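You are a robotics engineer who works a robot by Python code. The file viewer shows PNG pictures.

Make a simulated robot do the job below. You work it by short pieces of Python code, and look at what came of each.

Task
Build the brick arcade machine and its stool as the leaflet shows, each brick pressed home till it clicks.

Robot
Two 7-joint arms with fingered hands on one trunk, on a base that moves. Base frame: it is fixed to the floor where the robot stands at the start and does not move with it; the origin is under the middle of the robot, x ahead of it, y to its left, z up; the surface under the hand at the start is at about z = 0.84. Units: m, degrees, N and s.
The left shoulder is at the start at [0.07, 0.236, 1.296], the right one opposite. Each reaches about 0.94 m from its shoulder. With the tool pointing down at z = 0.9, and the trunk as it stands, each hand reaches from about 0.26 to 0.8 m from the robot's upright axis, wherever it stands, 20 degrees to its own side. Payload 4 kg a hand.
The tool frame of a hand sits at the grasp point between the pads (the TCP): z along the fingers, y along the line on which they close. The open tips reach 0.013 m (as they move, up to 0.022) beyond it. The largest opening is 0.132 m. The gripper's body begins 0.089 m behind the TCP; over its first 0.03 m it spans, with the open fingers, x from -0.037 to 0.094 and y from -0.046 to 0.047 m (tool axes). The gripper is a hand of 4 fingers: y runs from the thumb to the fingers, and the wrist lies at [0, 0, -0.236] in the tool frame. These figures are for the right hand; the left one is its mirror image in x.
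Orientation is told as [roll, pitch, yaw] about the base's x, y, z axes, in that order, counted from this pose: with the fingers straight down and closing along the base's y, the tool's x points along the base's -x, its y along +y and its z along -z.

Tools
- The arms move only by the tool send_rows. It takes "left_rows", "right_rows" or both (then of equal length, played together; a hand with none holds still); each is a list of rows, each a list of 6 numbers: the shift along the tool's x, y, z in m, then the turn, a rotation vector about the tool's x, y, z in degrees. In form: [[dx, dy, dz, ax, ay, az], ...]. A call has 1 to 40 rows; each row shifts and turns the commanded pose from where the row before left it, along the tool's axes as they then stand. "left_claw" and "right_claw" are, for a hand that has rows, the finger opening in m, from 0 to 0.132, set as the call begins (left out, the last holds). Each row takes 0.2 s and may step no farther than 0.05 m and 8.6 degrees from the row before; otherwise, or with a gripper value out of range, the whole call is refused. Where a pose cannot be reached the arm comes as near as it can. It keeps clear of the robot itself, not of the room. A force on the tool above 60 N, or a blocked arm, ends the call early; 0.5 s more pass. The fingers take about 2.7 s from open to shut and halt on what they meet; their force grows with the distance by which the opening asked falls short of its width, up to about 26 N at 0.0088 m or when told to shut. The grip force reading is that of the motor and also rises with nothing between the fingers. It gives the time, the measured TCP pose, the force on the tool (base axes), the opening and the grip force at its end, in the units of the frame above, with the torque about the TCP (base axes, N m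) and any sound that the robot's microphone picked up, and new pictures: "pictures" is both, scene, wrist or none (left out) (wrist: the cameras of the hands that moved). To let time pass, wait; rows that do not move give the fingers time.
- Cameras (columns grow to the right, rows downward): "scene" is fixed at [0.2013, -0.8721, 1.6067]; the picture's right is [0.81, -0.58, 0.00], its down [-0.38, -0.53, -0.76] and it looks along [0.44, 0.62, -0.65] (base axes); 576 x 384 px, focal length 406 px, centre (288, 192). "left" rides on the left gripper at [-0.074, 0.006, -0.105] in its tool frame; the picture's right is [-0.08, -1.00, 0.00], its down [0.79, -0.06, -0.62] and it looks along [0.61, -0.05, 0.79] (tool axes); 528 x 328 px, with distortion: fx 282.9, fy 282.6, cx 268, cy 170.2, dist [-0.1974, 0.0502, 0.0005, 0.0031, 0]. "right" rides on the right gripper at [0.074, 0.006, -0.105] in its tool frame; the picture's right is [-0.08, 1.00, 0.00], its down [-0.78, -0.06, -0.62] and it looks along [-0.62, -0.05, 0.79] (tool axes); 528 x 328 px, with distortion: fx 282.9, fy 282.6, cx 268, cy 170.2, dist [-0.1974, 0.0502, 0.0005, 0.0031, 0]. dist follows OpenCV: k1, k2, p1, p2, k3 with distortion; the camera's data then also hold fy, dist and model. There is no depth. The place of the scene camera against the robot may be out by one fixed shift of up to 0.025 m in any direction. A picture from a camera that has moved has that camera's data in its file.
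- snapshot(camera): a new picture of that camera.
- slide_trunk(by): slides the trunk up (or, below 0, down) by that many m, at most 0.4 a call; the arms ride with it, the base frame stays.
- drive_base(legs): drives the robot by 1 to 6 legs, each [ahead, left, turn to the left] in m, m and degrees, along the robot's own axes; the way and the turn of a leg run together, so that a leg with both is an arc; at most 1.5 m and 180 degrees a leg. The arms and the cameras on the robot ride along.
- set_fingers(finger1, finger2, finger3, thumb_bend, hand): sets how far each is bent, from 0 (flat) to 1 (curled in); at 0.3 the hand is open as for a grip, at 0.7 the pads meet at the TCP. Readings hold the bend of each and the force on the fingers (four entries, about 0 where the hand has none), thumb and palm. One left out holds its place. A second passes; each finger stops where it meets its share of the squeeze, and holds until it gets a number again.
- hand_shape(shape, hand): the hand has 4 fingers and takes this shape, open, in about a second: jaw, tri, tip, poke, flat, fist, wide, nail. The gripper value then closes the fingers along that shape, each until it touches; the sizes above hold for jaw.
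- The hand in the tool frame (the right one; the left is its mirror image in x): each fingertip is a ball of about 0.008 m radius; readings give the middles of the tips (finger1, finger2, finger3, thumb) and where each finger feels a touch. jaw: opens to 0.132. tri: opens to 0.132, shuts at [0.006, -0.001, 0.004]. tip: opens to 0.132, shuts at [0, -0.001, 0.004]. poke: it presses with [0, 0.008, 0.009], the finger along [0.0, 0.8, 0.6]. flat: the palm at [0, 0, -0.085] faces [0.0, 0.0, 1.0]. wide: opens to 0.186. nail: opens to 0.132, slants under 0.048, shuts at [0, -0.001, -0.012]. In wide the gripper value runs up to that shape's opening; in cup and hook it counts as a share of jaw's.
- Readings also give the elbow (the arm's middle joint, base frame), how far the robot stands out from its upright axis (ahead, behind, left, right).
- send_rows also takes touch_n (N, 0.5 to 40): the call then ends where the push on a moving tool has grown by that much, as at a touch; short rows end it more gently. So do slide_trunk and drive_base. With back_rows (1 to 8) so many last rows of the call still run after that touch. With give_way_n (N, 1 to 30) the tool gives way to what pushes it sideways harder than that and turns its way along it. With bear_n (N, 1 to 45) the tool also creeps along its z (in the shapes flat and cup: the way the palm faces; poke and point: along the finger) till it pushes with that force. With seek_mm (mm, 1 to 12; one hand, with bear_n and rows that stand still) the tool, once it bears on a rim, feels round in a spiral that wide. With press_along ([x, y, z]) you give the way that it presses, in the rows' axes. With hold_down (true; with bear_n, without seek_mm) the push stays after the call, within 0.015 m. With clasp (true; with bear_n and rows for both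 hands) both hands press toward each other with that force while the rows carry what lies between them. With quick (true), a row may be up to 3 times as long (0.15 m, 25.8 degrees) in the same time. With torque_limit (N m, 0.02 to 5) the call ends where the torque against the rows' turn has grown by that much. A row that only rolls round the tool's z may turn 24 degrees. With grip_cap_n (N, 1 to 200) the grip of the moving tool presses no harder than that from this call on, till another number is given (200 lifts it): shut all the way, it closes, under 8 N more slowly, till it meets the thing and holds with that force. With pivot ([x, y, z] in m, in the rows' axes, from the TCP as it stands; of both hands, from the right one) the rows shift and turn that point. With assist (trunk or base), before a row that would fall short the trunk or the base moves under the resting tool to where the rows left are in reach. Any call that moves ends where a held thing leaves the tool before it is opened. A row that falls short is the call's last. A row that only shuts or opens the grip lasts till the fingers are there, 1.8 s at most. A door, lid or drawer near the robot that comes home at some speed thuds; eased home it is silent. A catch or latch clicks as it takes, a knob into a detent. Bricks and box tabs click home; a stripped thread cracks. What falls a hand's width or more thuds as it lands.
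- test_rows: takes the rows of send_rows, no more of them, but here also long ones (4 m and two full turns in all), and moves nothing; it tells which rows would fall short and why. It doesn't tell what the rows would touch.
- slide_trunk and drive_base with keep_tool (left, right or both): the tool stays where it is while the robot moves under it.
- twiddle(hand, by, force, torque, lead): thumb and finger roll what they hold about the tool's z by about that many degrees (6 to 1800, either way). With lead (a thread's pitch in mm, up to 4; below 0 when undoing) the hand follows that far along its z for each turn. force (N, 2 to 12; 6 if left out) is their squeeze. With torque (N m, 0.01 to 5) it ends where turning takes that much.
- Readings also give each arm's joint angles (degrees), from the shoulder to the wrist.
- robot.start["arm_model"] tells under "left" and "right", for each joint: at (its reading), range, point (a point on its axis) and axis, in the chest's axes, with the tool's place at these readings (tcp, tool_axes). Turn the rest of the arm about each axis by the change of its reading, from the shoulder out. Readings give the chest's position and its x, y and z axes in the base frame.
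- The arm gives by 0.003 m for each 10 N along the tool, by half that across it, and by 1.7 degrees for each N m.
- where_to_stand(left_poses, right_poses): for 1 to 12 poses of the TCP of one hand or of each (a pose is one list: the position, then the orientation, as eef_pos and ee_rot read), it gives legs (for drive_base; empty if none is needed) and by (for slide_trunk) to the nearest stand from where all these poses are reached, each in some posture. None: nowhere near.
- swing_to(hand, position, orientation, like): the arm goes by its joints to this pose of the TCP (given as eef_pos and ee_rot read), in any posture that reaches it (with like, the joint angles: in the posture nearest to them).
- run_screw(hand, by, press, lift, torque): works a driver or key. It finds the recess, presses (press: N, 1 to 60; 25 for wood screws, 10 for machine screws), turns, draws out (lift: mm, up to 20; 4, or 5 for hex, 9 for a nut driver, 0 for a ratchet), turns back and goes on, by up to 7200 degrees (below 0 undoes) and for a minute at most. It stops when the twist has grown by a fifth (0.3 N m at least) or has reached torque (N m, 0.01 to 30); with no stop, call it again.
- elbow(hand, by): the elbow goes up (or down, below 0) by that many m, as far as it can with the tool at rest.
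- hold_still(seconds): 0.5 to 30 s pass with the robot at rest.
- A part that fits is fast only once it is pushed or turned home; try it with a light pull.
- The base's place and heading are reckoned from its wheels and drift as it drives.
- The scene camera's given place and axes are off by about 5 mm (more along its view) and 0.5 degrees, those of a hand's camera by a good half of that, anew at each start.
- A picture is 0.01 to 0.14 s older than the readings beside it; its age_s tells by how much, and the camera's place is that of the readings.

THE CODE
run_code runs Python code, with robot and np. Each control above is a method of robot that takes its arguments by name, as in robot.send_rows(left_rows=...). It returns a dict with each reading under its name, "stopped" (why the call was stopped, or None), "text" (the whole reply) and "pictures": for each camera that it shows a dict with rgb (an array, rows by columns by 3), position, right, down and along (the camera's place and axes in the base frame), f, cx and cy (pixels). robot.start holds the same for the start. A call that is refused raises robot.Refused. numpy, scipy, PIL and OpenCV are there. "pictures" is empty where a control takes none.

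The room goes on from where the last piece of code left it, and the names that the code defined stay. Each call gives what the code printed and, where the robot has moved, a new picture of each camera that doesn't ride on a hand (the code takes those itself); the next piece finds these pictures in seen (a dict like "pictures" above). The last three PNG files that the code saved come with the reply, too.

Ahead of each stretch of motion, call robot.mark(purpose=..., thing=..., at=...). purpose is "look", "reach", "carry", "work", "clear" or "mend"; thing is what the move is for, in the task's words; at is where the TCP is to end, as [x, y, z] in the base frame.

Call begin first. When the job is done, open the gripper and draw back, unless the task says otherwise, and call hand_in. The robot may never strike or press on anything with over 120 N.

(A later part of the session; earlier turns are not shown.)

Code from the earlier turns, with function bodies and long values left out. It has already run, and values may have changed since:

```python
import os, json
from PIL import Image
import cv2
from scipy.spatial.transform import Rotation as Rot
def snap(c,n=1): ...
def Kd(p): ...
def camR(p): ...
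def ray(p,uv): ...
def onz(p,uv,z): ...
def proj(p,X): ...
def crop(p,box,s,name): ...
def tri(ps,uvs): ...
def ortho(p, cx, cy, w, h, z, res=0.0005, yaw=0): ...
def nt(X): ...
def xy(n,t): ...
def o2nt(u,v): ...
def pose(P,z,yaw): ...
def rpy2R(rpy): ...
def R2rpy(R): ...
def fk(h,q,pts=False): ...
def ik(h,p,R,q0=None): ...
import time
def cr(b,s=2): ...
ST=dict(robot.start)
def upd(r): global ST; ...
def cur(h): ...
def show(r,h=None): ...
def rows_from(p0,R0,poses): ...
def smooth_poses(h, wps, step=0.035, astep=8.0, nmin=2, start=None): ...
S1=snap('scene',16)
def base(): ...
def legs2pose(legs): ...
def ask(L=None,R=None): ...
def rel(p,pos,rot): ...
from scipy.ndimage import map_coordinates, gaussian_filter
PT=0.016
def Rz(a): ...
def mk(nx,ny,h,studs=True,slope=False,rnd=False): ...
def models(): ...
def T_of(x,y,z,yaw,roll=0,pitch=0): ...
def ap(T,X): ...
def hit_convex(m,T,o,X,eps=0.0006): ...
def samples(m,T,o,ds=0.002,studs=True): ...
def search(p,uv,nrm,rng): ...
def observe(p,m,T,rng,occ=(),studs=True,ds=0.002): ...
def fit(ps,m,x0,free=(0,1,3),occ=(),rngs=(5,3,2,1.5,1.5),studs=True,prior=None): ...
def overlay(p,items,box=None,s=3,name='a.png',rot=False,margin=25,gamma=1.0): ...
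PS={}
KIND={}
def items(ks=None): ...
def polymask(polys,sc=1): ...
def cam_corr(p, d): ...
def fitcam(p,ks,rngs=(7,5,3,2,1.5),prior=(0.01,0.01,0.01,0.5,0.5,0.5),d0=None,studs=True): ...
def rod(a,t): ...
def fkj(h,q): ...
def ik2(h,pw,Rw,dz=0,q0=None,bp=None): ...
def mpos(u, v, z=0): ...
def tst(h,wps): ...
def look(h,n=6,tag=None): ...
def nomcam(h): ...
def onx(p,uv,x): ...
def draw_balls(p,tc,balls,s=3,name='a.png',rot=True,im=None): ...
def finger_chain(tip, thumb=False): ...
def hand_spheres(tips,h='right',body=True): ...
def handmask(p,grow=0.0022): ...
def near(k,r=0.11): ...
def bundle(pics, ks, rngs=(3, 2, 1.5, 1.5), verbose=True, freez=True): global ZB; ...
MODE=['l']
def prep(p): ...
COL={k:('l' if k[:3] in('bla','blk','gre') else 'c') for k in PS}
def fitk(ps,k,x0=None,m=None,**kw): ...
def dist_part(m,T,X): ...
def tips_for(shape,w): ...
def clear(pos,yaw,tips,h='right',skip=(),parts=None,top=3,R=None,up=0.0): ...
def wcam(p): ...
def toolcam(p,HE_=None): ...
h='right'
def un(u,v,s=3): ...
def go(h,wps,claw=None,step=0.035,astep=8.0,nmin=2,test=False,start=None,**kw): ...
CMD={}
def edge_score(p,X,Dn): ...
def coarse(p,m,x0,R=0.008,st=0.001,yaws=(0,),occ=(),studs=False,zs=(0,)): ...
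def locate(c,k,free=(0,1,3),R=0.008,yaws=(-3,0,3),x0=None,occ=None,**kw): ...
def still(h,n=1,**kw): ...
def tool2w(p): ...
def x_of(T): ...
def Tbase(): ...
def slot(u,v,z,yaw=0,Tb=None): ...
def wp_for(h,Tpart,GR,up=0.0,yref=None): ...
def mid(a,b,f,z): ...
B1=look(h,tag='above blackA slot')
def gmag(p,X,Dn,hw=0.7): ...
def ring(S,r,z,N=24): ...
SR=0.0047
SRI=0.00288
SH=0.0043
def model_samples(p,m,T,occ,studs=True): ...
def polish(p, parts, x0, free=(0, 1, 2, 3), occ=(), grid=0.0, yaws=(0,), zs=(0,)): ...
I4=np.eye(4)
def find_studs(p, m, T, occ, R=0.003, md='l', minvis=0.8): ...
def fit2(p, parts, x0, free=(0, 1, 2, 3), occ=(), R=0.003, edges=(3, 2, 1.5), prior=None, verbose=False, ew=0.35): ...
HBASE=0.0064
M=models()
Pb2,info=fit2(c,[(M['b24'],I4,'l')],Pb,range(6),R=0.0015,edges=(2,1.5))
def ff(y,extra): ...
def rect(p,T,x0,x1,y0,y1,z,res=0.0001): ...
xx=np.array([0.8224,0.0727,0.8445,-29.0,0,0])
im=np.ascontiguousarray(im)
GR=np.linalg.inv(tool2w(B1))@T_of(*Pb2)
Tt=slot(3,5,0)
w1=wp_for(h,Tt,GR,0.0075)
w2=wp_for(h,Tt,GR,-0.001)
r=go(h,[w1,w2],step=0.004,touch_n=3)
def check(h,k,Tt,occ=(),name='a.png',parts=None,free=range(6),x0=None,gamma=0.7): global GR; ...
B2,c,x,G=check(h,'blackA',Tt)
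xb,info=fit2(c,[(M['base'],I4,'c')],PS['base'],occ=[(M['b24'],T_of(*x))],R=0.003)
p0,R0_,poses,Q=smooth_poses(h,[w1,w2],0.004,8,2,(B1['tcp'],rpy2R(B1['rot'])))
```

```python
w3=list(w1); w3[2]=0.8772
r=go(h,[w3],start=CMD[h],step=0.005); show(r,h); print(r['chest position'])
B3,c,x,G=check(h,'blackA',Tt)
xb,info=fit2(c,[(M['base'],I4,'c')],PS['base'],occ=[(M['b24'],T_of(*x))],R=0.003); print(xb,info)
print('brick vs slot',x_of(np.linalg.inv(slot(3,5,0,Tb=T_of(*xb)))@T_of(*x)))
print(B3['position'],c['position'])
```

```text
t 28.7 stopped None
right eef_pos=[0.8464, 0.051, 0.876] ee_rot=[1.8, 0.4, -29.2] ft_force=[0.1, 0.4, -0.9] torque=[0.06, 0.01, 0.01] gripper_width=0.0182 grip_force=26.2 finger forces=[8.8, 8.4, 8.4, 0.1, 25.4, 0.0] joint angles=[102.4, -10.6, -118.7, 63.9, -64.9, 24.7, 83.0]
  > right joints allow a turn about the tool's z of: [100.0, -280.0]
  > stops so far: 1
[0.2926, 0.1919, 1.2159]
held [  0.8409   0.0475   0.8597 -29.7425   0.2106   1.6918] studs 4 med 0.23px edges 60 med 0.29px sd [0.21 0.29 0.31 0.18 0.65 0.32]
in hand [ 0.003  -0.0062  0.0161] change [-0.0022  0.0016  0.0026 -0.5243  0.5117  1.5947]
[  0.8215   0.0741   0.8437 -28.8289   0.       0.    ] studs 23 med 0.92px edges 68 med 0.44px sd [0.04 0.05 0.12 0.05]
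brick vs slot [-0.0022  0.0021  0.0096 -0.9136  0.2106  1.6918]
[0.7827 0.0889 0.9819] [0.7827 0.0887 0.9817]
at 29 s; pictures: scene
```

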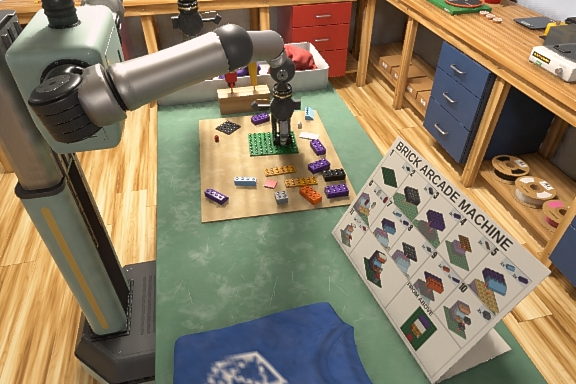

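```python
print(r['right_fingertips'])
a=overlay(c,[(M['b24'],T_of(*x))],(180,60,330,230),6,None,rot=True,gamma=0.5)
b=overlay(wcam(B1),[(M['b24'],T_of(*Pb2))],(180,60,330,230),6,None,rot=True,gamma=0.5)
Image.fromarray(np.hstack([np.array(b),np.array(a)])).save('a.png')
```

```text
[[0.023, 0.0111, 0.0061], [0.0002, 0.0119, 0.0058], [-0.0229, 0.0114, 0.0058], [-0.0003, -0.025, 0.0025]]
at 29 s; pictures: a.png
```

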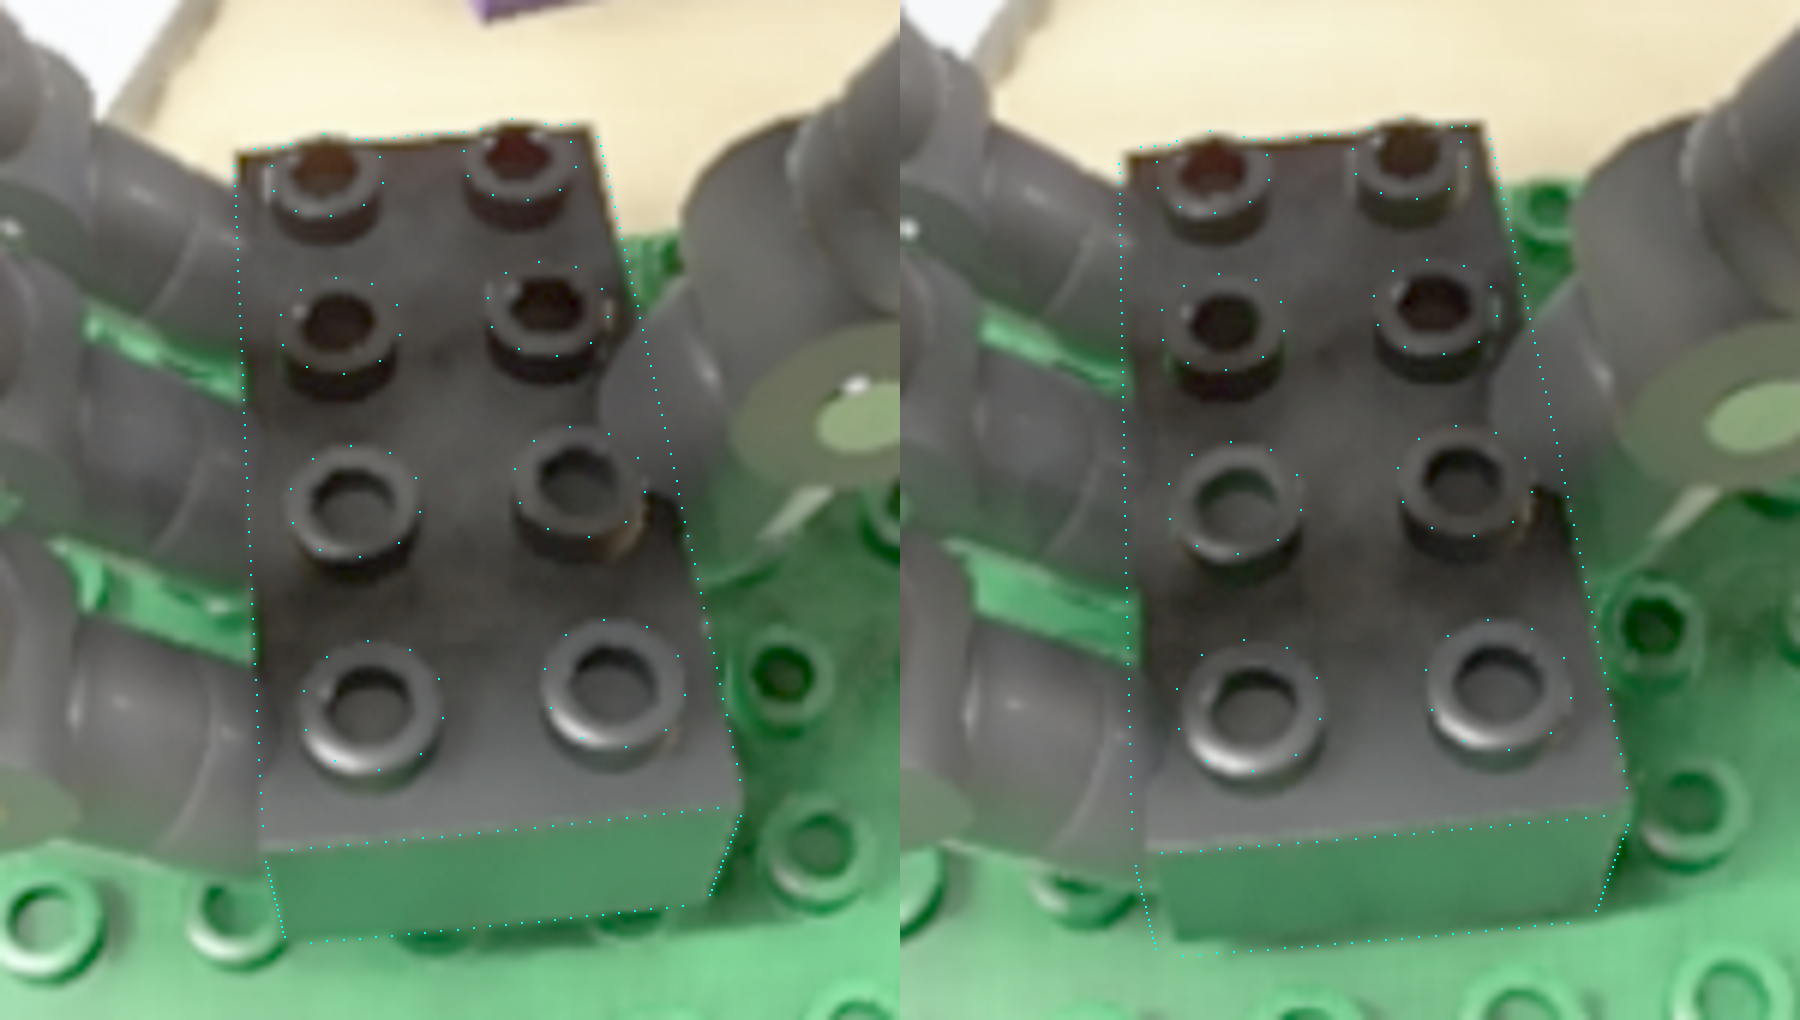

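```python
_RAY={}
def raygrid(p,ss):
    key=(p['rgb'].shape,ss)
    if key not in _RAY:
        h_,w_=p['rgb'].shape[:2]; u,v=np.meshgrid((np.arange(w_*ss)+.5)/ss-.5,(np.arange(h_*ss)+.5)/ss-.5); K,d=Kd(p)
        n=cv2.undistortPointsIter(np.stack([u,v],-1).reshape(-1,1,2),K,d,None,None,(3,40,1e-9)).reshape(h_*ss,w_*ss,2)
        _RAY[key]=np.dstack([n,np.ones(n.shape[:2])]).astype(np.float32)
    return _RAY[key]
HOLE=0.0043
NL=16  # labels per part: 0..9 faces, 10 round side, 11 ring, 12 outer wall, 13 inner wall, 14 floor
def bbox(p,m,T,pad=2):
    V=np.vstack([m['V'],m['V']+[0,0,SH]]); E=np.array(list(m['E'])); V=np.vstack([V]+[m['V'][E[:,0]]*t+m['V'][E[:,1]]*(1-t) for t in (.25,.5,.75)])
    X=ap(T,V); Xc=(X-p['position'])@camR(p).T; h_,w_=p['rgb'].shape[:2]
    ok=(Xc[:,2]>0.01)&(np.hypot(Xc[:,0],Xc[:,1])<1.7*Xc[:,2])
    if not ok.any(): return (0,0,0,0)
    if not ok.all(): return (0,0,w_,h_)
    uv=proj(p,X); return (int(max(0,uv[:,0].min()-pad)),int(max(0,uv[:,1].min()-pad)),int(min(w_,uv[:,0].max()+pad+1)),int(min(h_,uv[:,1].max()+pad+1)))
def cast(p,m,T,roi,ss):
    b=bbox(p,m,T); b=(max(b[0],roi[0]),max(b[1],roi[1]),min(b[2],roi[2]),min(b[3],roi[3]))
    if b[2]<=b[0] or b[3]<=b[1]: return None
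    D=raygrid(p,ss)[b[1]*ss:b[3]*ss,b[0]*ss:b[2]*ss]; sh=D.shape[:2]
    Ti=np.linalg.inv(T); o=ap(Ti,np.array(p['position'])).astype(np.float32); D=D.reshape(-1,3)@(Ti[:3,:3]@camR(p).T).T.astype(np.float32)
    N=m['N'].astype(np.float32); num=(m['d']-m['N']@o).astype(np.float32); t0=np.full(len(D),-9,np.float32); t1=np.full(len(D),9,np.float32); lab=np.zeros(len(D),np.int16)
    with np.errstate(all='ignore'):
        for i in range(len(N)):
            den=D@N[i]; t=num[i]/den; a=(den<0)&(t>t0); t0=np.where(a,t,t0); lab[a]=i; t1=np.where((den>0)&(t<t1),t,t1)
        hit=(t0<t1)&(t0>0); dep=np.where(hit,t0,9).astype(np.float32); cs=np.zeros((len(D),2),np.float32)
        if m['rnd']:
            a=hit&(lab>=2); q=o[:2]+D[a,:2]*t0[a,None]; cs[a]=q/np.linalg.norm(q,axis=1,keepdims=True); lab[lab>=2]=10
        if len(m['S']):
            ta=(m['h']+SH-o[2])/D[:,2]; tb=(m['h']-o[2])/D[:,2]; A=o[:2]+D[:,:2]*ta[:,None]; B=o[:2]+D[:,:2]*tb[:,None]; lo,hi=m['S'][:,:2].min(0),m['S'][:,:2].max(0); E=B-A; ee=(E*E).sum(1)+1e-12
            for Q in (B,A):
                C=np.clip(np.round((Q-lo)/PT)*PT+lo,lo,hi).astype(np.float32); a=A-C; ra=np.sqrt((a*a).sum(1)); ae=(a*E).sum(1)
                disc=ae*ae-ee*(ra*ra-SR*SR); s=(-ae-np.sqrt(disc))/ee; w=(ra>=SR)&(disc>0)&(s>=0)&(s<=1)&(ta>0); t=ta+(tb-ta)*s; w&=t<dep
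                dep[w]=t[w]; lab[w]=12; cs[w]=(a[w]+E[w]*s[w,None])/SR
                w=(ra<SR)&(ta>0)&(ta<dep+1e-6); dep[w]=ta[w]; lab[w]=11; cs[w]=a[w]/(ra[w,None]+1e-9)
                w&=ra<SRI; s=(-ae+np.sqrt(ae*ae-ee*(ra*ra-SRI*SRI)))/ee; wi=w&(s<HOLE/SH); lab[w]=14; cs[w]=0; lab[wi]=13; cs[wi]=(a[wi]+E[wi]*s[wi,None])/SRI
    sl=(slice((b[1]-roi[1])*ss,(b[3]-roi[1])*ss),slice((b[0]-roi[0])*ss,(b[2]-roi[0])*ss))
    return sl,dep.reshape(sh),lab.reshape(sh),cs.reshape(*sh,2)
def comp(casts,roi,ss,base_=None):
    H_,W_=(roi[3]-roi[1])*ss,(roi[2]-roi[0])*ss
    dep,lab,cs=(np.full((H_,W_),8,np.float32),np.full((H_,W_),-1,np.int16),np.zeros((H_,W_,2),np.float32)) if base_ is None else [a.copy() for a in base_]
    for i,cst in casts:
        if cst is None: continue
        sl,d,l,c_=cst; w=d<dep[sl]; dep[sl][w]=d[w]; lab[sl][w]=l[w]+i*NL; cs[sl][w]=c_[w]
    return dep,lab,cs
def rfit(p,groups,roi=None,stages=((2.5,3),(1.3,3),(0.6,4)),ss=2,grow=7,verbose=False,lim=None):
    # groups: dict(x=pose6, free=[..], parts=[(model,Tlocal)], prior=[..]); returns poses
    sc=np.array([1e-3,1e-3,1e-3,1,1,1]); h_,w_=p['rgb'].shape[:2]
    X=[np.array(list(g['x'])+[0]*(6-len(g['x'])),float) for g in groups]; X0=[x.copy() for x in X]; ids=[];n=0
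    for g in groups: ids.append(list(range(n,n+len(g['parts'])))); n+=len(g['parts'])
    if roi is None:
        B=np.array([bbox(p,m,T_of(*x)@Tl,14) for g,x in zip(groups,X) if len(g.get('free',())) for m,Tl in g['parts']]); B=B[B[:,2]>B[:,0]]; roi=(B[:,0].min(),B[:,1].min(),B[:,2].max(),B[:,3].max())
    H_,W_=roi[3]-roi[1],roi[2]-roi[0]; img=np.clip(p.get('f32',p['rgb']).astype(np.float32),0,255)[roi[1]:roi[3],roi[0]:roi[2]]
    g_=lambda a:(a+20)**0.6*8.5
    img=g_(img); down=lambda a:cv2.resize(a,(W_,H_),interpolation=cv2.INTER_AREA)
    gc=lambda gi,x:[(i,cast(p,m,T_of(*x)@Tl,roi,ss)) for i,(m,Tl) in zip(ids[gi],groups[gi]['parts'])]
    C=[gc(i,X[i]) for i in range(len(groups))]; fid=[i for gi,g in enumerate(groups) if len(g.get('free',())) for i in ids[gi]]
    base_ok=np.ones((H_,W_),bool) if p.get('mask') is None else ~p['mask'][roi[1]:roi[3],roi[0]:roi[2]]
    for sig,its in stages:
        for it in range(its):
            dep,lab,cs=comp(sum(C,[]),roi,ss); fg=down(np.isin(lab//NL,fid).astype(np.float32))>0; k=int(grow+2*sig)
            ok=base_ok&(cv2.dilate(fg.astype(np.uint8),cv2.getStructuringElement(cv2.MORPH_ELLIPSE,(2*k+1,2*k+1)))>0); okf=ok.astype(np.float32)
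            s2=max(3.0,sig*3); n1=cv2.GaussianBlur(okf,(0,0),sig)+1e-4; n2=cv2.GaussianBlur(okf,(0,0),s2)+1e-4; st=1 if sig<1.2 else 2; sel=ok.copy()
            if st>1: sel[1::2]=False; sel[:,1::2]=False
            def filt(a,psf=True):
                if psf: a=cv2.GaussianBlur(a,(0,0),0.6)
                if a.ndim==3: a=a*okf[...,None]; return (cv2.GaussianBlur(a,(0,0),sig)/n1[...,None]-cv2.GaussianBlur(a,(0,0),s2)/n2[...,None])[sel]
                a=a*okf; return (cv2.GaussianBlur(a,(0,0),sig)/n1-cv2.GaussianBlur(a,(0,0),s2)/n2)[sel]
            okU=np.repeat(np.repeat(ok,ss,0),ss,1); L,cn=np.unique(lab[okU],return_counts=True); F=[];key=[]
            for l in L:
                mk_=(lab==l).astype(np.float32); F.append(filt(down(mk_))); key.append((l,0))
                if l>=0 and l%NL in(10,11,12,13): F+=[filt(down(mk_*cs[...,0])),filt(down(mk_*cs[...,1]))]; key+=[(l,1),(l,2)]
            F=np.array(F).T; y=filt(img,False); w=np.ones(len(y),np.float32); lam=0.02*np.eye(F.shape[1])
            for _ in range(3):
                Fw=F*w[:,None]; A=np.linalg.inv((Fw.T@F).astype(float)+lam); cf=A@(Fw.T@y); res=y-F@cf; rn=np.linalg.norm(res,axis=1); s0=max(2.0*np.median(rn),3.0); w=(1/(1+(rn/s0)**2)).astype(np.float32)
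            tab=np.zeros((3,n*NL+1,3),np.float32); seen_=np.zeros(n*NL+1,bool)
            for (l,j),v in zip(key,cf): tab[j,l]=v; seen_[l]=True
            for l in np.where(~seen_[:-1])[0]:
                sib=[q for q in range(l//NL*NL,l//NL*NL+NL) if seen_[q]]
                if sib: tab[0,l]=tab[0,sib].mean(0)
            shade=lambda lab,cs:down(tab[0][lab]+tab[1][lab]*cs[...,:1]+tab[2][lab]*cs[...,1:])
            J=[];pk=[];Fw=F*w[:,None]
            for gi,g in enumerate(groups):
                if not len(g.get('free',())): continue
                rest=comp(sum([C[j] for j in range(len(groups)) if j!=gi],[]),roi,ss); dist=np.linalg.norm(X[gi][:3]-p['position'])/p['f']*1000
                for j in g['free']:
                    e=np.zeros(6); e[j]=(0.35+0.15*sig)*(dist if j<3 else dist*2.0)
                    a,b=[shade(*comp(gc(gi,X[gi]+s*e*sc),roi,ss,rest)[1:]) for s in(1,-1)]; Jc=filt((a-b)/(2*e[j])); Jc=Jc-F@(A@(Fw.T@Jc)); J.append(Jc.ravel()); pk.append((gi,j))
            J=np.array(J).T; w3=np.repeat(w,3); nz=(s0*sig*3.5/st)**2
            Pr=np.array([1/np.array(groups[gi].get('prior',[10,10,10,6,3,3]))[j]**2 for gi,j in pk]); dv=np.array([(X[gi][j]-X0[gi][j])/sc[j] for gi,j in pk])
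            Hs=(J*w3[:,None]).T@J/nz+np.diag(Pr); d=np.linalg.solve(Hs,(J*w3[:,None]).T@res.ravel()/nz-Pr*dv)*1.35; d=np.clip(d,-2.5,2.5)
            for (gi,j),v in zip(pk,d): X[gi][j]+=v*sc[j]
            for gi in set(a for a,b in pk): C[gi]=gc(gi,X[gi])
            if verbose: print(sig,np.round(d,2),round(float(np.mean(rn)/np.mean(np.linalg.norm(y,axis=1))),3))
            if np.abs(d).max()<0.04: break
    info=dict(rel=round(float(np.mean(rn)/np.mean(np.linalg.norm(y,axis=1))),3),sd=np.round(np.sqrt(np.diag(np.linalg.inv(Hs))),2),last=np.round(np.abs(d).max(),2))
    return X,info
t0=time.time()
B1['mask']=handmask(B1,0.0005); cB=wcam(B1)
X,info=rfit(cB,[dict(x=Pb2+[0.001,-0.001,0.001,1,0,0],free=range(6),parts=[(M['b24'],I4)]),dict(x=xx+[-0.002,0.002,0,0,0,0],free=range(6),parts=[(M['base'],I4)])],verbose=True)
print(X,info,time.time()-t0)
```

```text
2.5 [-0.49  0.33 -1.74 -0.25  0.01  1.21  0.97 -0.8   0.91 -0.45 -1.06  1.16] 0.805
2.5 [-0.61  1.    1.11 -0.09  0.76 -0.6   0.76 -0.93 -0.04 -0.21  0.69  0.22] 0.66
2.5 [-0.93  0.71  1.01 -0.42 -0.36 -0.05 -0.02 -0.08  0.04 -0.02 -0.05 -0.47] 0.571
1.3 [-0.33  0.2   0.55 -0.3  -0.32  0.69  0.11  0.07 -0.03  0.12  0.07 -0.21] 0.615
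1.3 [-0.09  0.05  0.14 -0.05 -0.04 -0.06  0.05  0.02 -0.01  0.04  0.03 -0.1 ] 0.597
1.3 [-0.05  0.02  0.07 -0.03 -0.01  0.05  0.03  0.01 -0.03  0.02  0.   -0.06] 0.593
0.6 [-0.01 -0.05 -0.05  0.02 -0.05  0.07  0.01 -0.02  0.02  0.08  0.13 -0.04] 0.629
0.6 [ 0.01 -0.04 -0.04  0.03 -0.06 -0.    0.01 -0.    0.    0.04  0.06 -0.02] 0.624
0.6 [ 0.   -0.05 -0.04  0.01 -0.09 -0.01  0.    0.   -0.    0.01  0.02  0.  ] 0.624
0.6 [ 0.02 -0.02 -0.03  0.01 -0.01 -0.02 -0.    0.    0.    0.01  0.01  0.  ] 0.624
[array([  0.8441,   0.0471,   0.8663, -29.1866,   0.2101,   0.9819]), array([  0.8223,   0.073 ,   0.8454, -29.3657,  -0.1072,   0.4786])] {'rel': 0.624, 'sd': array([0.07, 0.07, 0.09, 0.08, 0.17, 0.09, 0.01, 0.01, 0.02, 0.02, 0.03, 0.05]), 'last': np.float64(0.03)} 41.9977867603302
at 29 s; pictures: none, as the robot has not moved
```

```python
print(os.cpu_count())
def outline(p,its,box,s=6,name='a.png',rot=True,gamma=0.6,dash=True):
    roi=box; dep,lab,cs=comp([(i,cast(p,m,T,roi,s)) for i,(m,T) in enumerate(its)],roi,s)
    lab=np.where((lab>=0)&(lab%NL==14),lab-1,lab)
    e=np.zeros(lab.shape,bool); e[:-1]|=lab[:-1]!=lab[1:]; e[:,:-1]|=lab[:,:-1]!=lab[:,1:]
    if dash: yy,xx_=np.mgrid[:e.shape[0],:e.shape[1]]; e&=((yy//3+xx_//3)%2==0)
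    im=np.array(Image.fromarray((255*(p['rgb']/255.)**gamma).astype(np.uint8)).crop(box).resize((lab.shape[1],lab.shape[0]),Image.BICUBIC))
    if p.get('mask') is not None: e&=~np.repeat(np.repeat(p['mask'][box[1]:box[3],box[0]:box[2]],s,0),s,1)
    im[e]=(255,0,0) if not callable(dash) else (0,255,255)
    im=Image.fromarray(im); im=im.rotate(180) if rot else im
    if name: im.save(name)
    return im
a=outline(cB,[(M['b24'],T_of(*X[0])),(M['base'],T_of(*X[1]))],(190,60,320,225),6,None)
b=outline(cB,[(M['b24'],T_of(*Pb2)),(M['base'],T_of(*xx))],(190,60,320,225),6,None)
Image.fromarray(np.hstack([np.array(a),np.array(b)])).save('a.png')
```

```text
2
at 29 s; pictures: a.png
```

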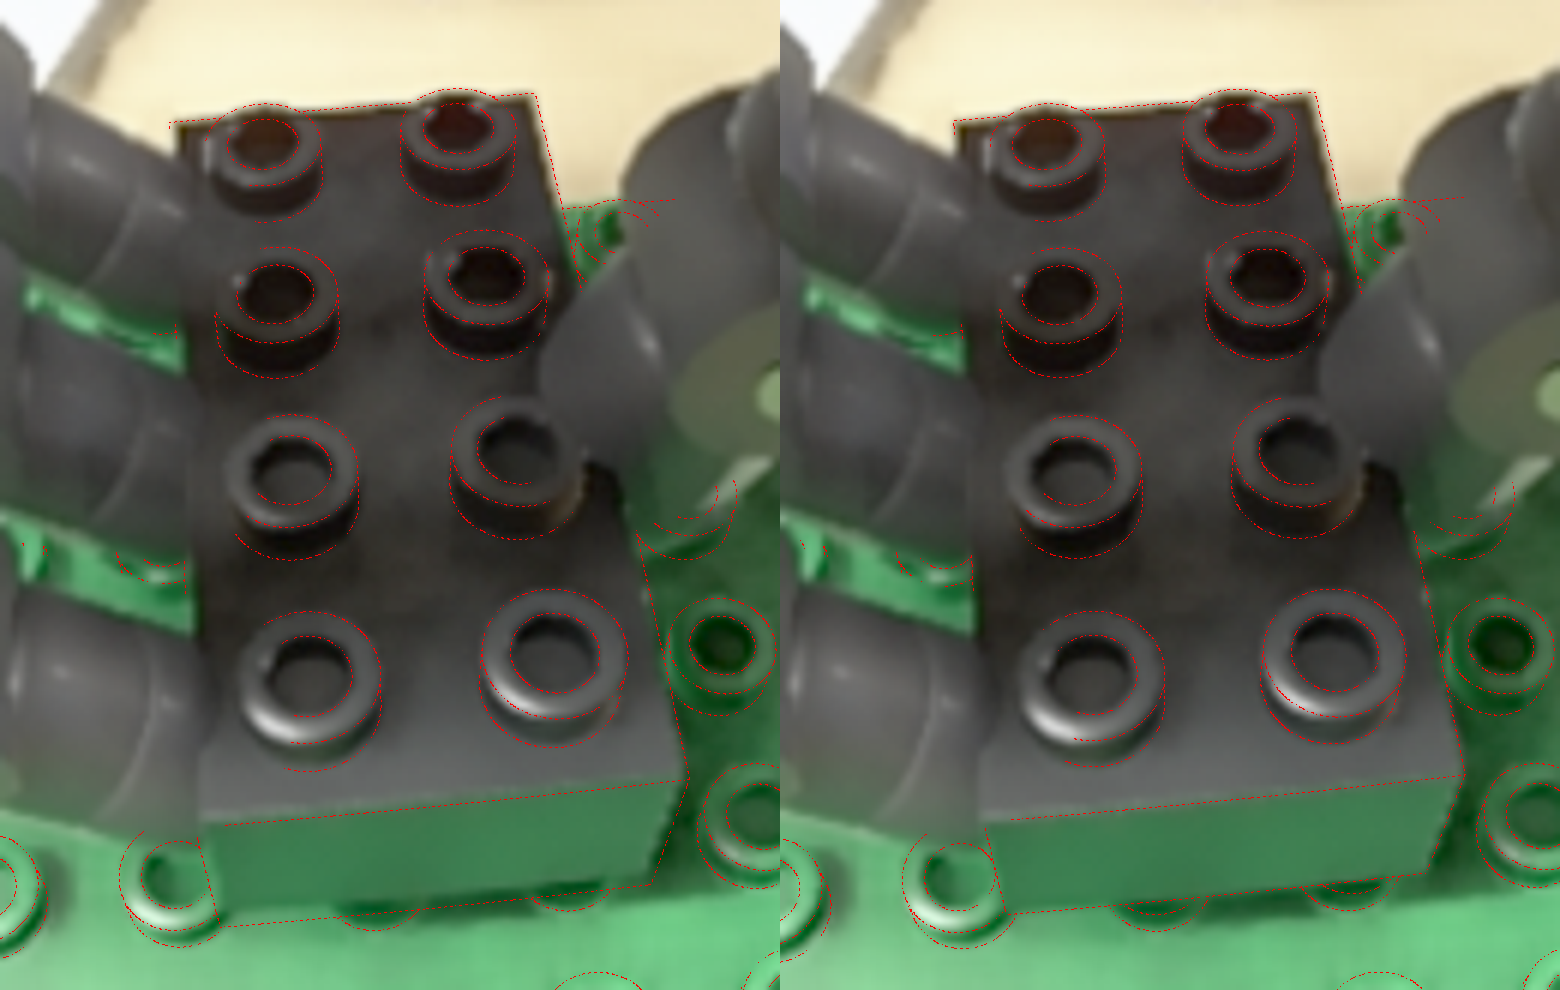

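```python
def prep(p):
    key='h'+MODE[0]
    if key not in p:
        I=np.clip(p.get('f32',p['rgb'].astype(np.float32)),0,255)
        if MODE[0]=='l':
            f=(I+20)**0.8*3.3; ch=[f[...,c] for c in range(3)]
        else:
            S=I.sum(-1)+45; ch=[(S/3)**0.8*3.3*0.7,(I[...,0]-I[...,1])/S*450,(I[...,2]-(I[...,0]+I[...,1])/2)/S*450]
        p[key]=[gaussian_filter(c,0.5) for c in ch]
    return p[key]
for p in (B1,B2,B3):
    p['mask']=handmask(p,0.0003); c=wcam(p)
    x,info=fit2(c,[(M['b24'],I4,'l')],x_of(tool2w(p)@GR),range(6),R=0.0015,edges=(3,2,1.5),prior=[3,3,3,3,1,1]); G=np.linalg.inv(tool2w(p))@T_of(*x); print('held',x,info,G[:3,3])
    t0=time.time()
    X,info=rfit(c,[dict(x=x,parts=[(M['b24'],I4)]),dict(x=xx,free=(0,1,2,3),parts=[(M['base'],I4)])],roi=(130,0,400,160),stages=((1.5,3),(0.8,3))); xb=X[1]; print('base',xb,info,time.time()-t0)
    print('   brick vs slot',x_of(np.linalg.inv(slot(3,5,0,Tb=T_of(*xb)))@T_of(*x)), 'tcp vs slot',ap(np.linalg.inv(slot(3,5,0,Tb=T_of(*xb))),p['tcp']))
outline(c,[(M['b24'],T_of(*x)),(M['base'],T_of(*xb))],(130,0,400,225),5,'a.png');
```

```text
held [  0.8456   0.0462   0.8646 -28.985    0.6892  -0.5928] studs 5 med 0.24px edges 69 med 0.15px sd [0.19 0.21 0.25 0.18 0.48 0.31] [ 0.0009 -0.0077  0.0184]
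base [  0.8224   0.0729   0.8453 -29.3678   0.       0.    ] {'rel': 0.613, 'sd': array([0.02, 0.01, 0.04, 0.02]), 'last': np.float64(0.03)} 6.496198654174805
   brick vs slot [ 0.0014  0.0041  0.0128  0.3828  0.6892 -0.5928] tcp vs slot [0.0023 0.0109 0.0316]
held [  0.8444   0.0481   0.8571 -29.2428  -0.0754   0.4249] studs 5 med 0.23px edges 69 med 0.24px sd [0.21 0.23 0.28 0.18 0.51 0.31] [ 0.0019 -0.0071  0.0166]
base [  0.8228   0.0741   0.8463 -29.2434   0.       0.    ] {'rel': 0.601, 'sd': array([0.02, 0.01, 0.04, 0.02]), 'last': np.float64(0.08)} 5.881760835647583
   brick vs slot [-0.0004  0.0039  0.0045  0.0006 -0.0754  0.4249] tcp vs slot [0.0015 0.0104 0.0212]
held [  0.8411   0.0471   0.8593 -29.7393  -0.3412   1.189 ] studs 5 med 0.28px edges 63 med 0.37px sd [0.24 0.26 0.32 0.18 0.54 0.33] [ 0.0026 -0.0065  0.0166]
base [  0.8214   0.0742   0.846  -29.4834   0.       0.    ] {'rel': 0.723, 'sd': array([0.03, 0.02, 0.06, 0.03]), 'last': np.float64(0.33)} 5.686330080032349
   brick vs slot [-0.0015  0.0021  0.0069 -0.2559 -0.3412  1.189 ] tcp vs slot [0.0012 0.0081 0.0236]
at 29 s; pictures: a.png
```

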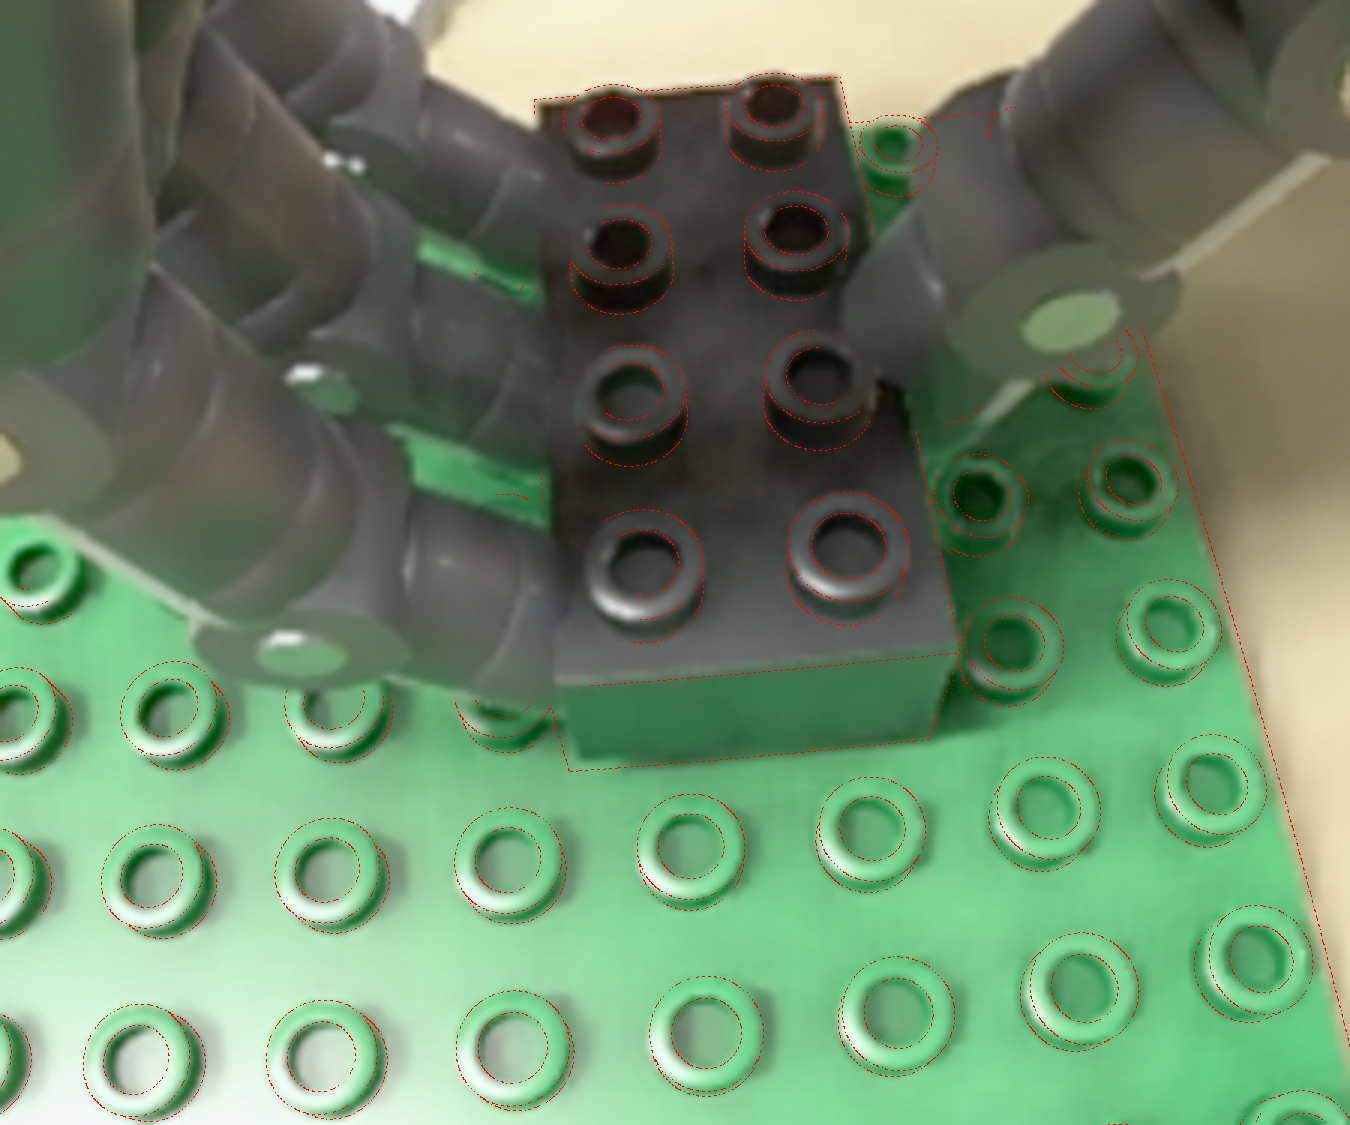

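```python
def nudge(h,dw,dyaw=0,n=1,**kw):
    R=cur(h)[1]; row=[float(v) for v in np.r_[R.T@np.array(dw),R.T@np.array([0,0,dyaw])]/n]
    return upd(robot.send_rows(**{h+'_rows':[row]*n},**kw))
def down_axis(h): return [float(v) for v in cur(h)[1].T@np.array([0,0,-1.])]
Rb=Rz(PS['base'][3])
r=nudge(h,Rb@[0.0002,-0.002,0]); show(r,h)
robot.mark(purpose='work',thing='press the first black brick home',at=[*cur(h)[0][:2],0.868])
r=still(h,3,bear_n=25,seek_mm=3,press_along=down_axis(h)); show(r,h); print(r['right_fingertips'],r.get('right_mean force'))
B4=look(h,tag='pressed blackA'); B4['mask']=handmask(B4,0.0003)
Image.fromarray((255*(B4['rgb']/255.)**0.6).astype(np.uint8)).crop((130,0,400,225)).rotate(180).resize((1350,1125),Image.BICUBIC).save('a.png')
```

```text
t 29.4 stopped None
right eef_pos=[0.8463, 0.0491, 0.8764] ee_rot=[1.7, 0.4, -28.9] ft_force=[0.3, 0.5, 0.1] torque=[-0.01, 0.01, -0.01] gripper_width=0.0182 grip_force=26.2 finger forces=[8.6, 8.4, 8.4, 0.1, 25.4, 0.0] joint angles=[102.5, -10.2, -118.6, 64.3, -64.9, 24.6, 82.9]
  > right joints allow a turn about the tool's z of: [100.0, -280.0]
  > stops so far: 1
t 46.5 stopped None
right eef_pos=[0.8551, 0.0565, 0.8719] ee_rot=[-2.0, 2.3, -29.3] ft_force=[1.0, 2.3, 4.9] torque=[0.14, -0.03, 0.02] gripper_width=0.0192 grip_force=26.3 finger forces=[7.2, 7.3, 7.7, 0.0, 24.1, 0.0] joint angles=[100.4, -18.7, -122.8, 50.2, -69.8, 32.0, 76.8]
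  > right joints allow a turn about the tool's z of: [100.0, -90.0]
  > the right tool went since the first touch: [0.0077, 0.0065, 0.0001]
  > stops so far: 1
[[0.0223, 0.0113, 0.0048], [0.0002, 0.012, 0.0052], [-0.0236, 0.0115, 0.0051], [0.0004, -0.0267, 0.0038]] [0.92, 1.79, 6.08]
at 49 s; pictures: scene, a.png
```

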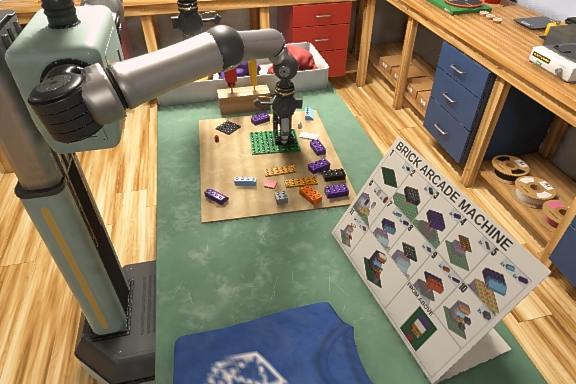

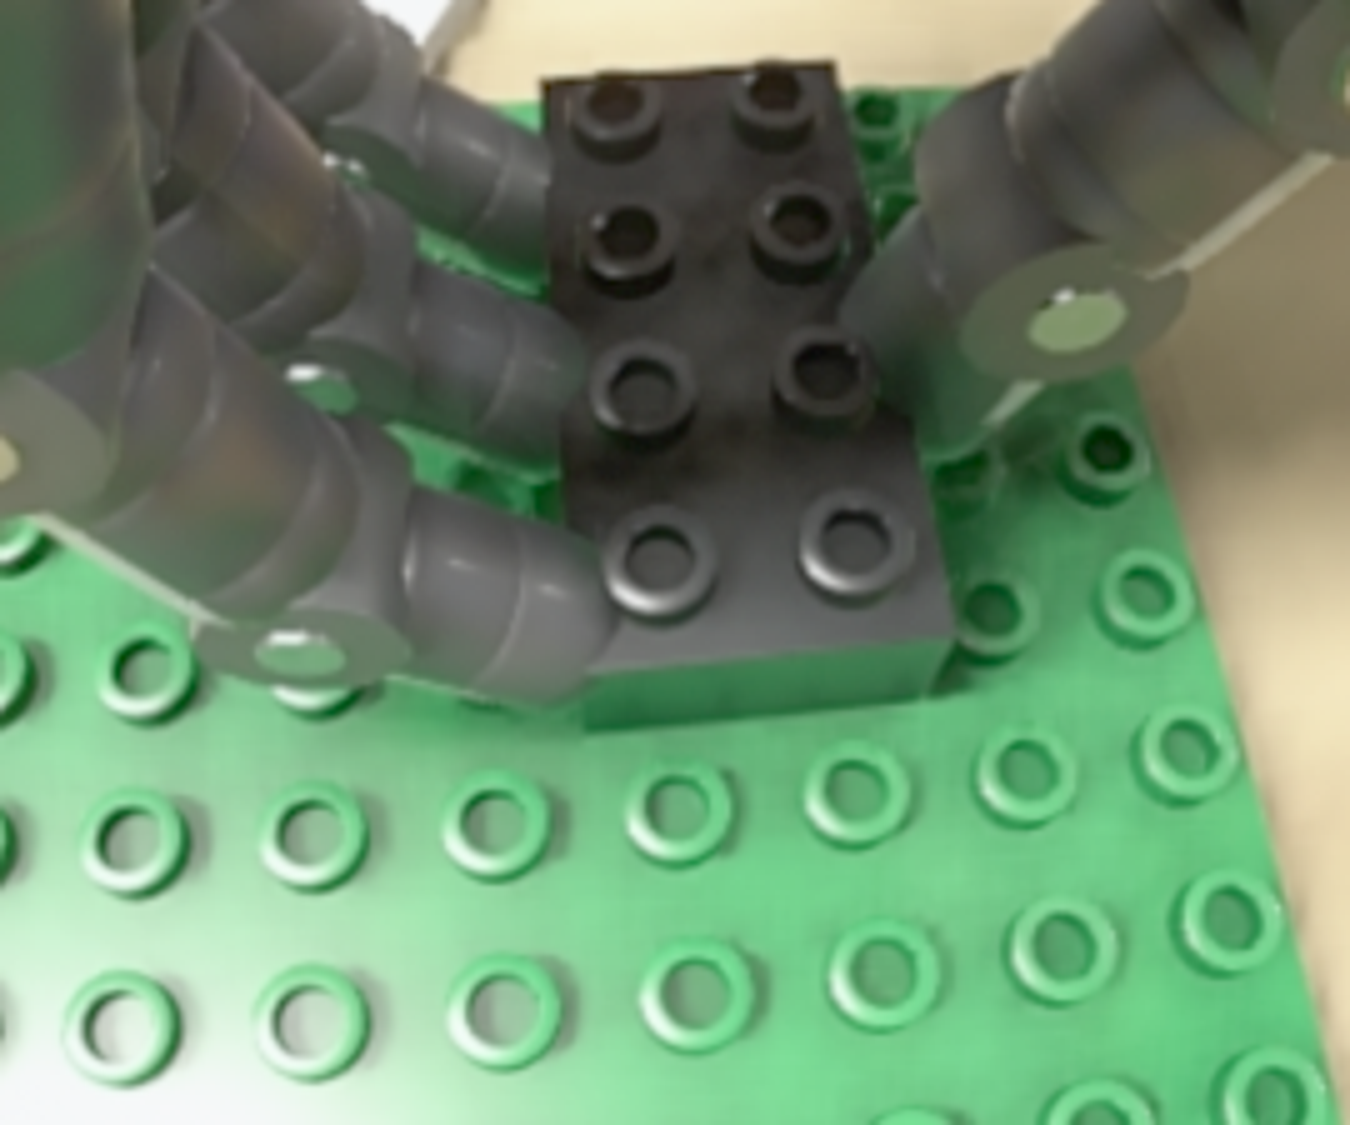

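```python
print(r['text'][r['text'].find('right_eef_pos'):])
c=wcam(B4); B4['mask']=handmask(B4,0.001); c=wcam(B4)
x0=xx.copy(); x0[:2]+=[0.008,0.004]; x0[2]=0.845
xb,s_,n=polish(c,[(M['base'],I4,'l')],x0,occ=[(M['b24'],tool2w(B4)@GR)],grid=0.007,yaws=(-3,-2,-1,0,1,2,3),zs=(0,)); print(xb,s_)
xk=x_of(slot(3,5,0.002,Tb=T_of(*xb)))
X,info=rfit(c,[dict(x=xk,free=range(6),parts=[(M['b24'],I4)]),dict(x=xb,free=(0,1,2,3),parts=[(M['base'],I4)])],roi=(130,0,400,225),stages=((2,3),(1.2,2),(0.7,3))); print(X,info)
x,xb=X
print('brick vs slot',x_of(np.linalg.inv(slot(3,5,0,Tb=T_of(*xb)))@T_of(*x)))
x2,info=fit2(c,[(M['b24'],I4,'l')],x,range(6),R=0.001,edges=(2,1.5),prior=[3,3,3,3,1,1]);print('edge fit: brick vs slot',x_of(np.linalg.inv(slot(3,5,0,Tb=T_of(*xb)))@T_of(*x2)),info)
outline(c,[(M['b24'],T_of(*x)),(M['base'],T_of(*xb))],(130,0,400,225),5,'a.png');
S3=snap('scene',8); overlay(cam_corr(S3,S1['d']),[(M['base'],T_of(*xx))],(235,100,325,170),12,'b.png')
```

```text
right_eef_pos: [0.8551, 0.0565, 0.8719]
right_ee_rot: [-2.0, 2.3, -29.3]
right_ft_force: [1.0, 2.3, 4.9]
right_mean force: [0.92, 1.79, 6.08]
right_torque: [0.14, -0.03, 0.02]
right_gripper_width: 0.0192
right_grip_force: 26.3
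right_shape: jaw
right_bend: [0.68, 0.68, 0.68, 0.6]
right_finger forces: [7.2, 7.3, 7.7, 0.0, 24.1, 0.0]
right_fingertips: [[0.0223, 0.0113, 0.0048], [0.0002, 0.012, 0.0052], [-0.0236, 0.0115, 0.0051], [0.0004, -0.0267, 0.0038]]
right_touch: [[0.0231, 0.0097, 0.0049], [0.0, 0.0091, 0.0054], [-0.0239, 0.0086, 0.0057], [0.0003, -0.0215, 0.0041]]
right_joint angles: [100.4, -18.7, -122.8, 50.2, -69.8, 32.0, 76.8]
right_elbow: [0.6067, -0.0546, 1.2577]
right joints allow a turn about the tool's z of: [100.0, -90.0]
the right tool went since the first touch: [0.0077, 0.0065, 0.0001]
trunk travel left (down, up): [-0.695, 0.245]
robot x, y, heading: [0.2874, 0.1876, -23.4]
stands out: [0.636, 0.288, 0.607, 0.306]
chest position: [0.2926, 0.1922, 1.2159]
chest axes: [[0.9183, -0.3959, -0.003], [0.3959, 0.9183, -0.002], [0.0035, 0.0007, 1.0]]
stops so far: 1
[  0.8322   0.0784   0.8444 -28.3947   0.       0.    ] 0.618
[array([  0.853 ,   0.0486,   0.8523, -28.3486,  -3.1325,  -2.4497]), array([  0.8322,   0.0784,   0.8444, -28.4118,   0.    ,   0.    ])] {'rel': 0.623, 'sd': array([0.05, 0.07, 0.08, 0.08, 0.21, 0.1 , 0.01, 0.01, 0.02, 0.02]), 'last': np.float64(0.05)}
brick vs slot [ 0.0004 -0.0004  0.0015  0.0632 -3.1325 -2.4497]
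edge fit: brick vs slot [ 0.0006 -0.0003  0.0014  0.141  -2.7808 -2.7985] studs 5 med 0.15px edges 67 med 0.10px sd [0.17 0.23 0.25 0.19 0.55 0.32]
at 55 s; pictures: a.png, b.png
```

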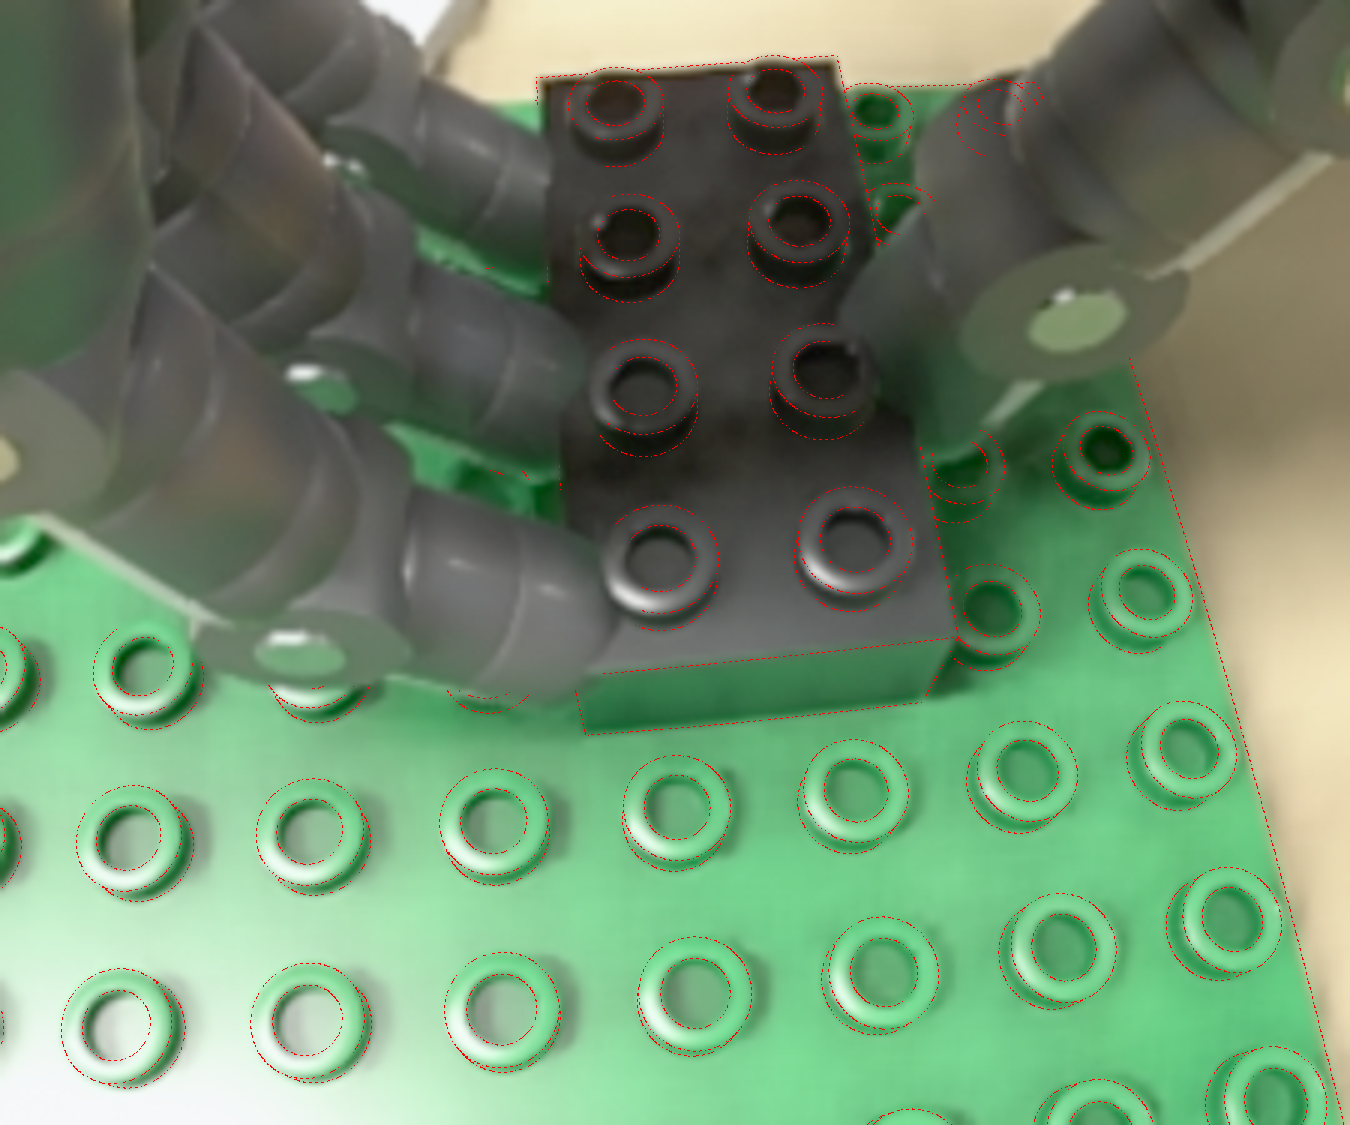

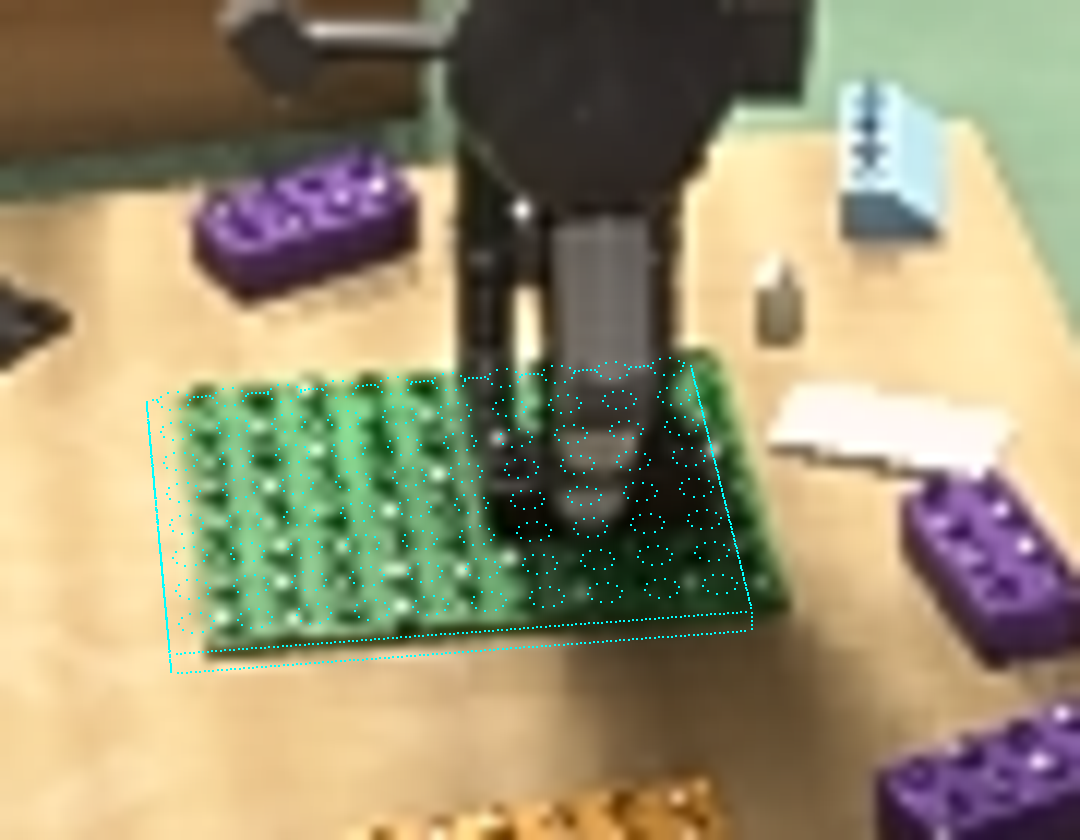

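```python
import re, ast
PS['base']=xb.copy()
def cmd_pose(h):
    tips=np.array(ST[h+'_fingertips']); A=[];B=[]
    for d in ([0,0,0],[0,0,-0.3003],[0.2006,0,-0.1],[0,-0.2004,-0.1],[-0.2002,0.0003,0.0004],[0.0005,0.2,0.1007]):
        t=robot.test_rows(**{h+'_rows':[d+[0,0,0]]})['text']; l=[l for l in t.split('\n') if l.startswith(h+' fingertips at')]
        if not l: print(t); continue
        B+=ast.literal_eval(l[0].split(':',1)[1].strip()); A+=list(tips+d)
    A,B=np.array(A),np.array(B); R,_=Rot.align_vectors(B-B.mean(0),A-A.mean(0)); R=R.as_matrix(); p=B.mean(0)-R@A.mean(0)
    return p,R,np.abs(A@R.T+p-B).max()
p_,R_,e=cmd_pose(h); print(p_,R2rpy(R_),e)
print(robot.test_rows(right_rows=[[0,0,0,0,0,0]])['text'])
r=upd(robot.hold_still(seconds=0.5)); show(r,h)
```

```text
[0.8536 0.0556 0.8717] [ -2.3045   2.2257 -29.309 ] 0.0014055280319393848
every row is in reach
right fingertips at the last pose, as now bent (base frame): [[0.839, 0.076, 0.867], [0.859, 0.066, 0.866], [0.879, 0.054, 0.865], [0.841, 0.033, 0.869]]
t 60.8 stopped None
right eef_pos=[0.855, 0.0564, 0.8722] ee_rot=[-2.0, 2.3, -29.3] ft_force=[0.7, 1.7, 8.0] torque=[0.24, -0.11, 0.03] gripper_width=0.0192 grip_force=25.8 finger forces=[0.0, 0.0, 0.0, 0.0, 0.0, 0.1] joint angles=[100.4, -18.7, -122.8, 50.3, -69.8, 32.0, 76.8]
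  > stops so far: 1
at 61 s; pictures: scene
```

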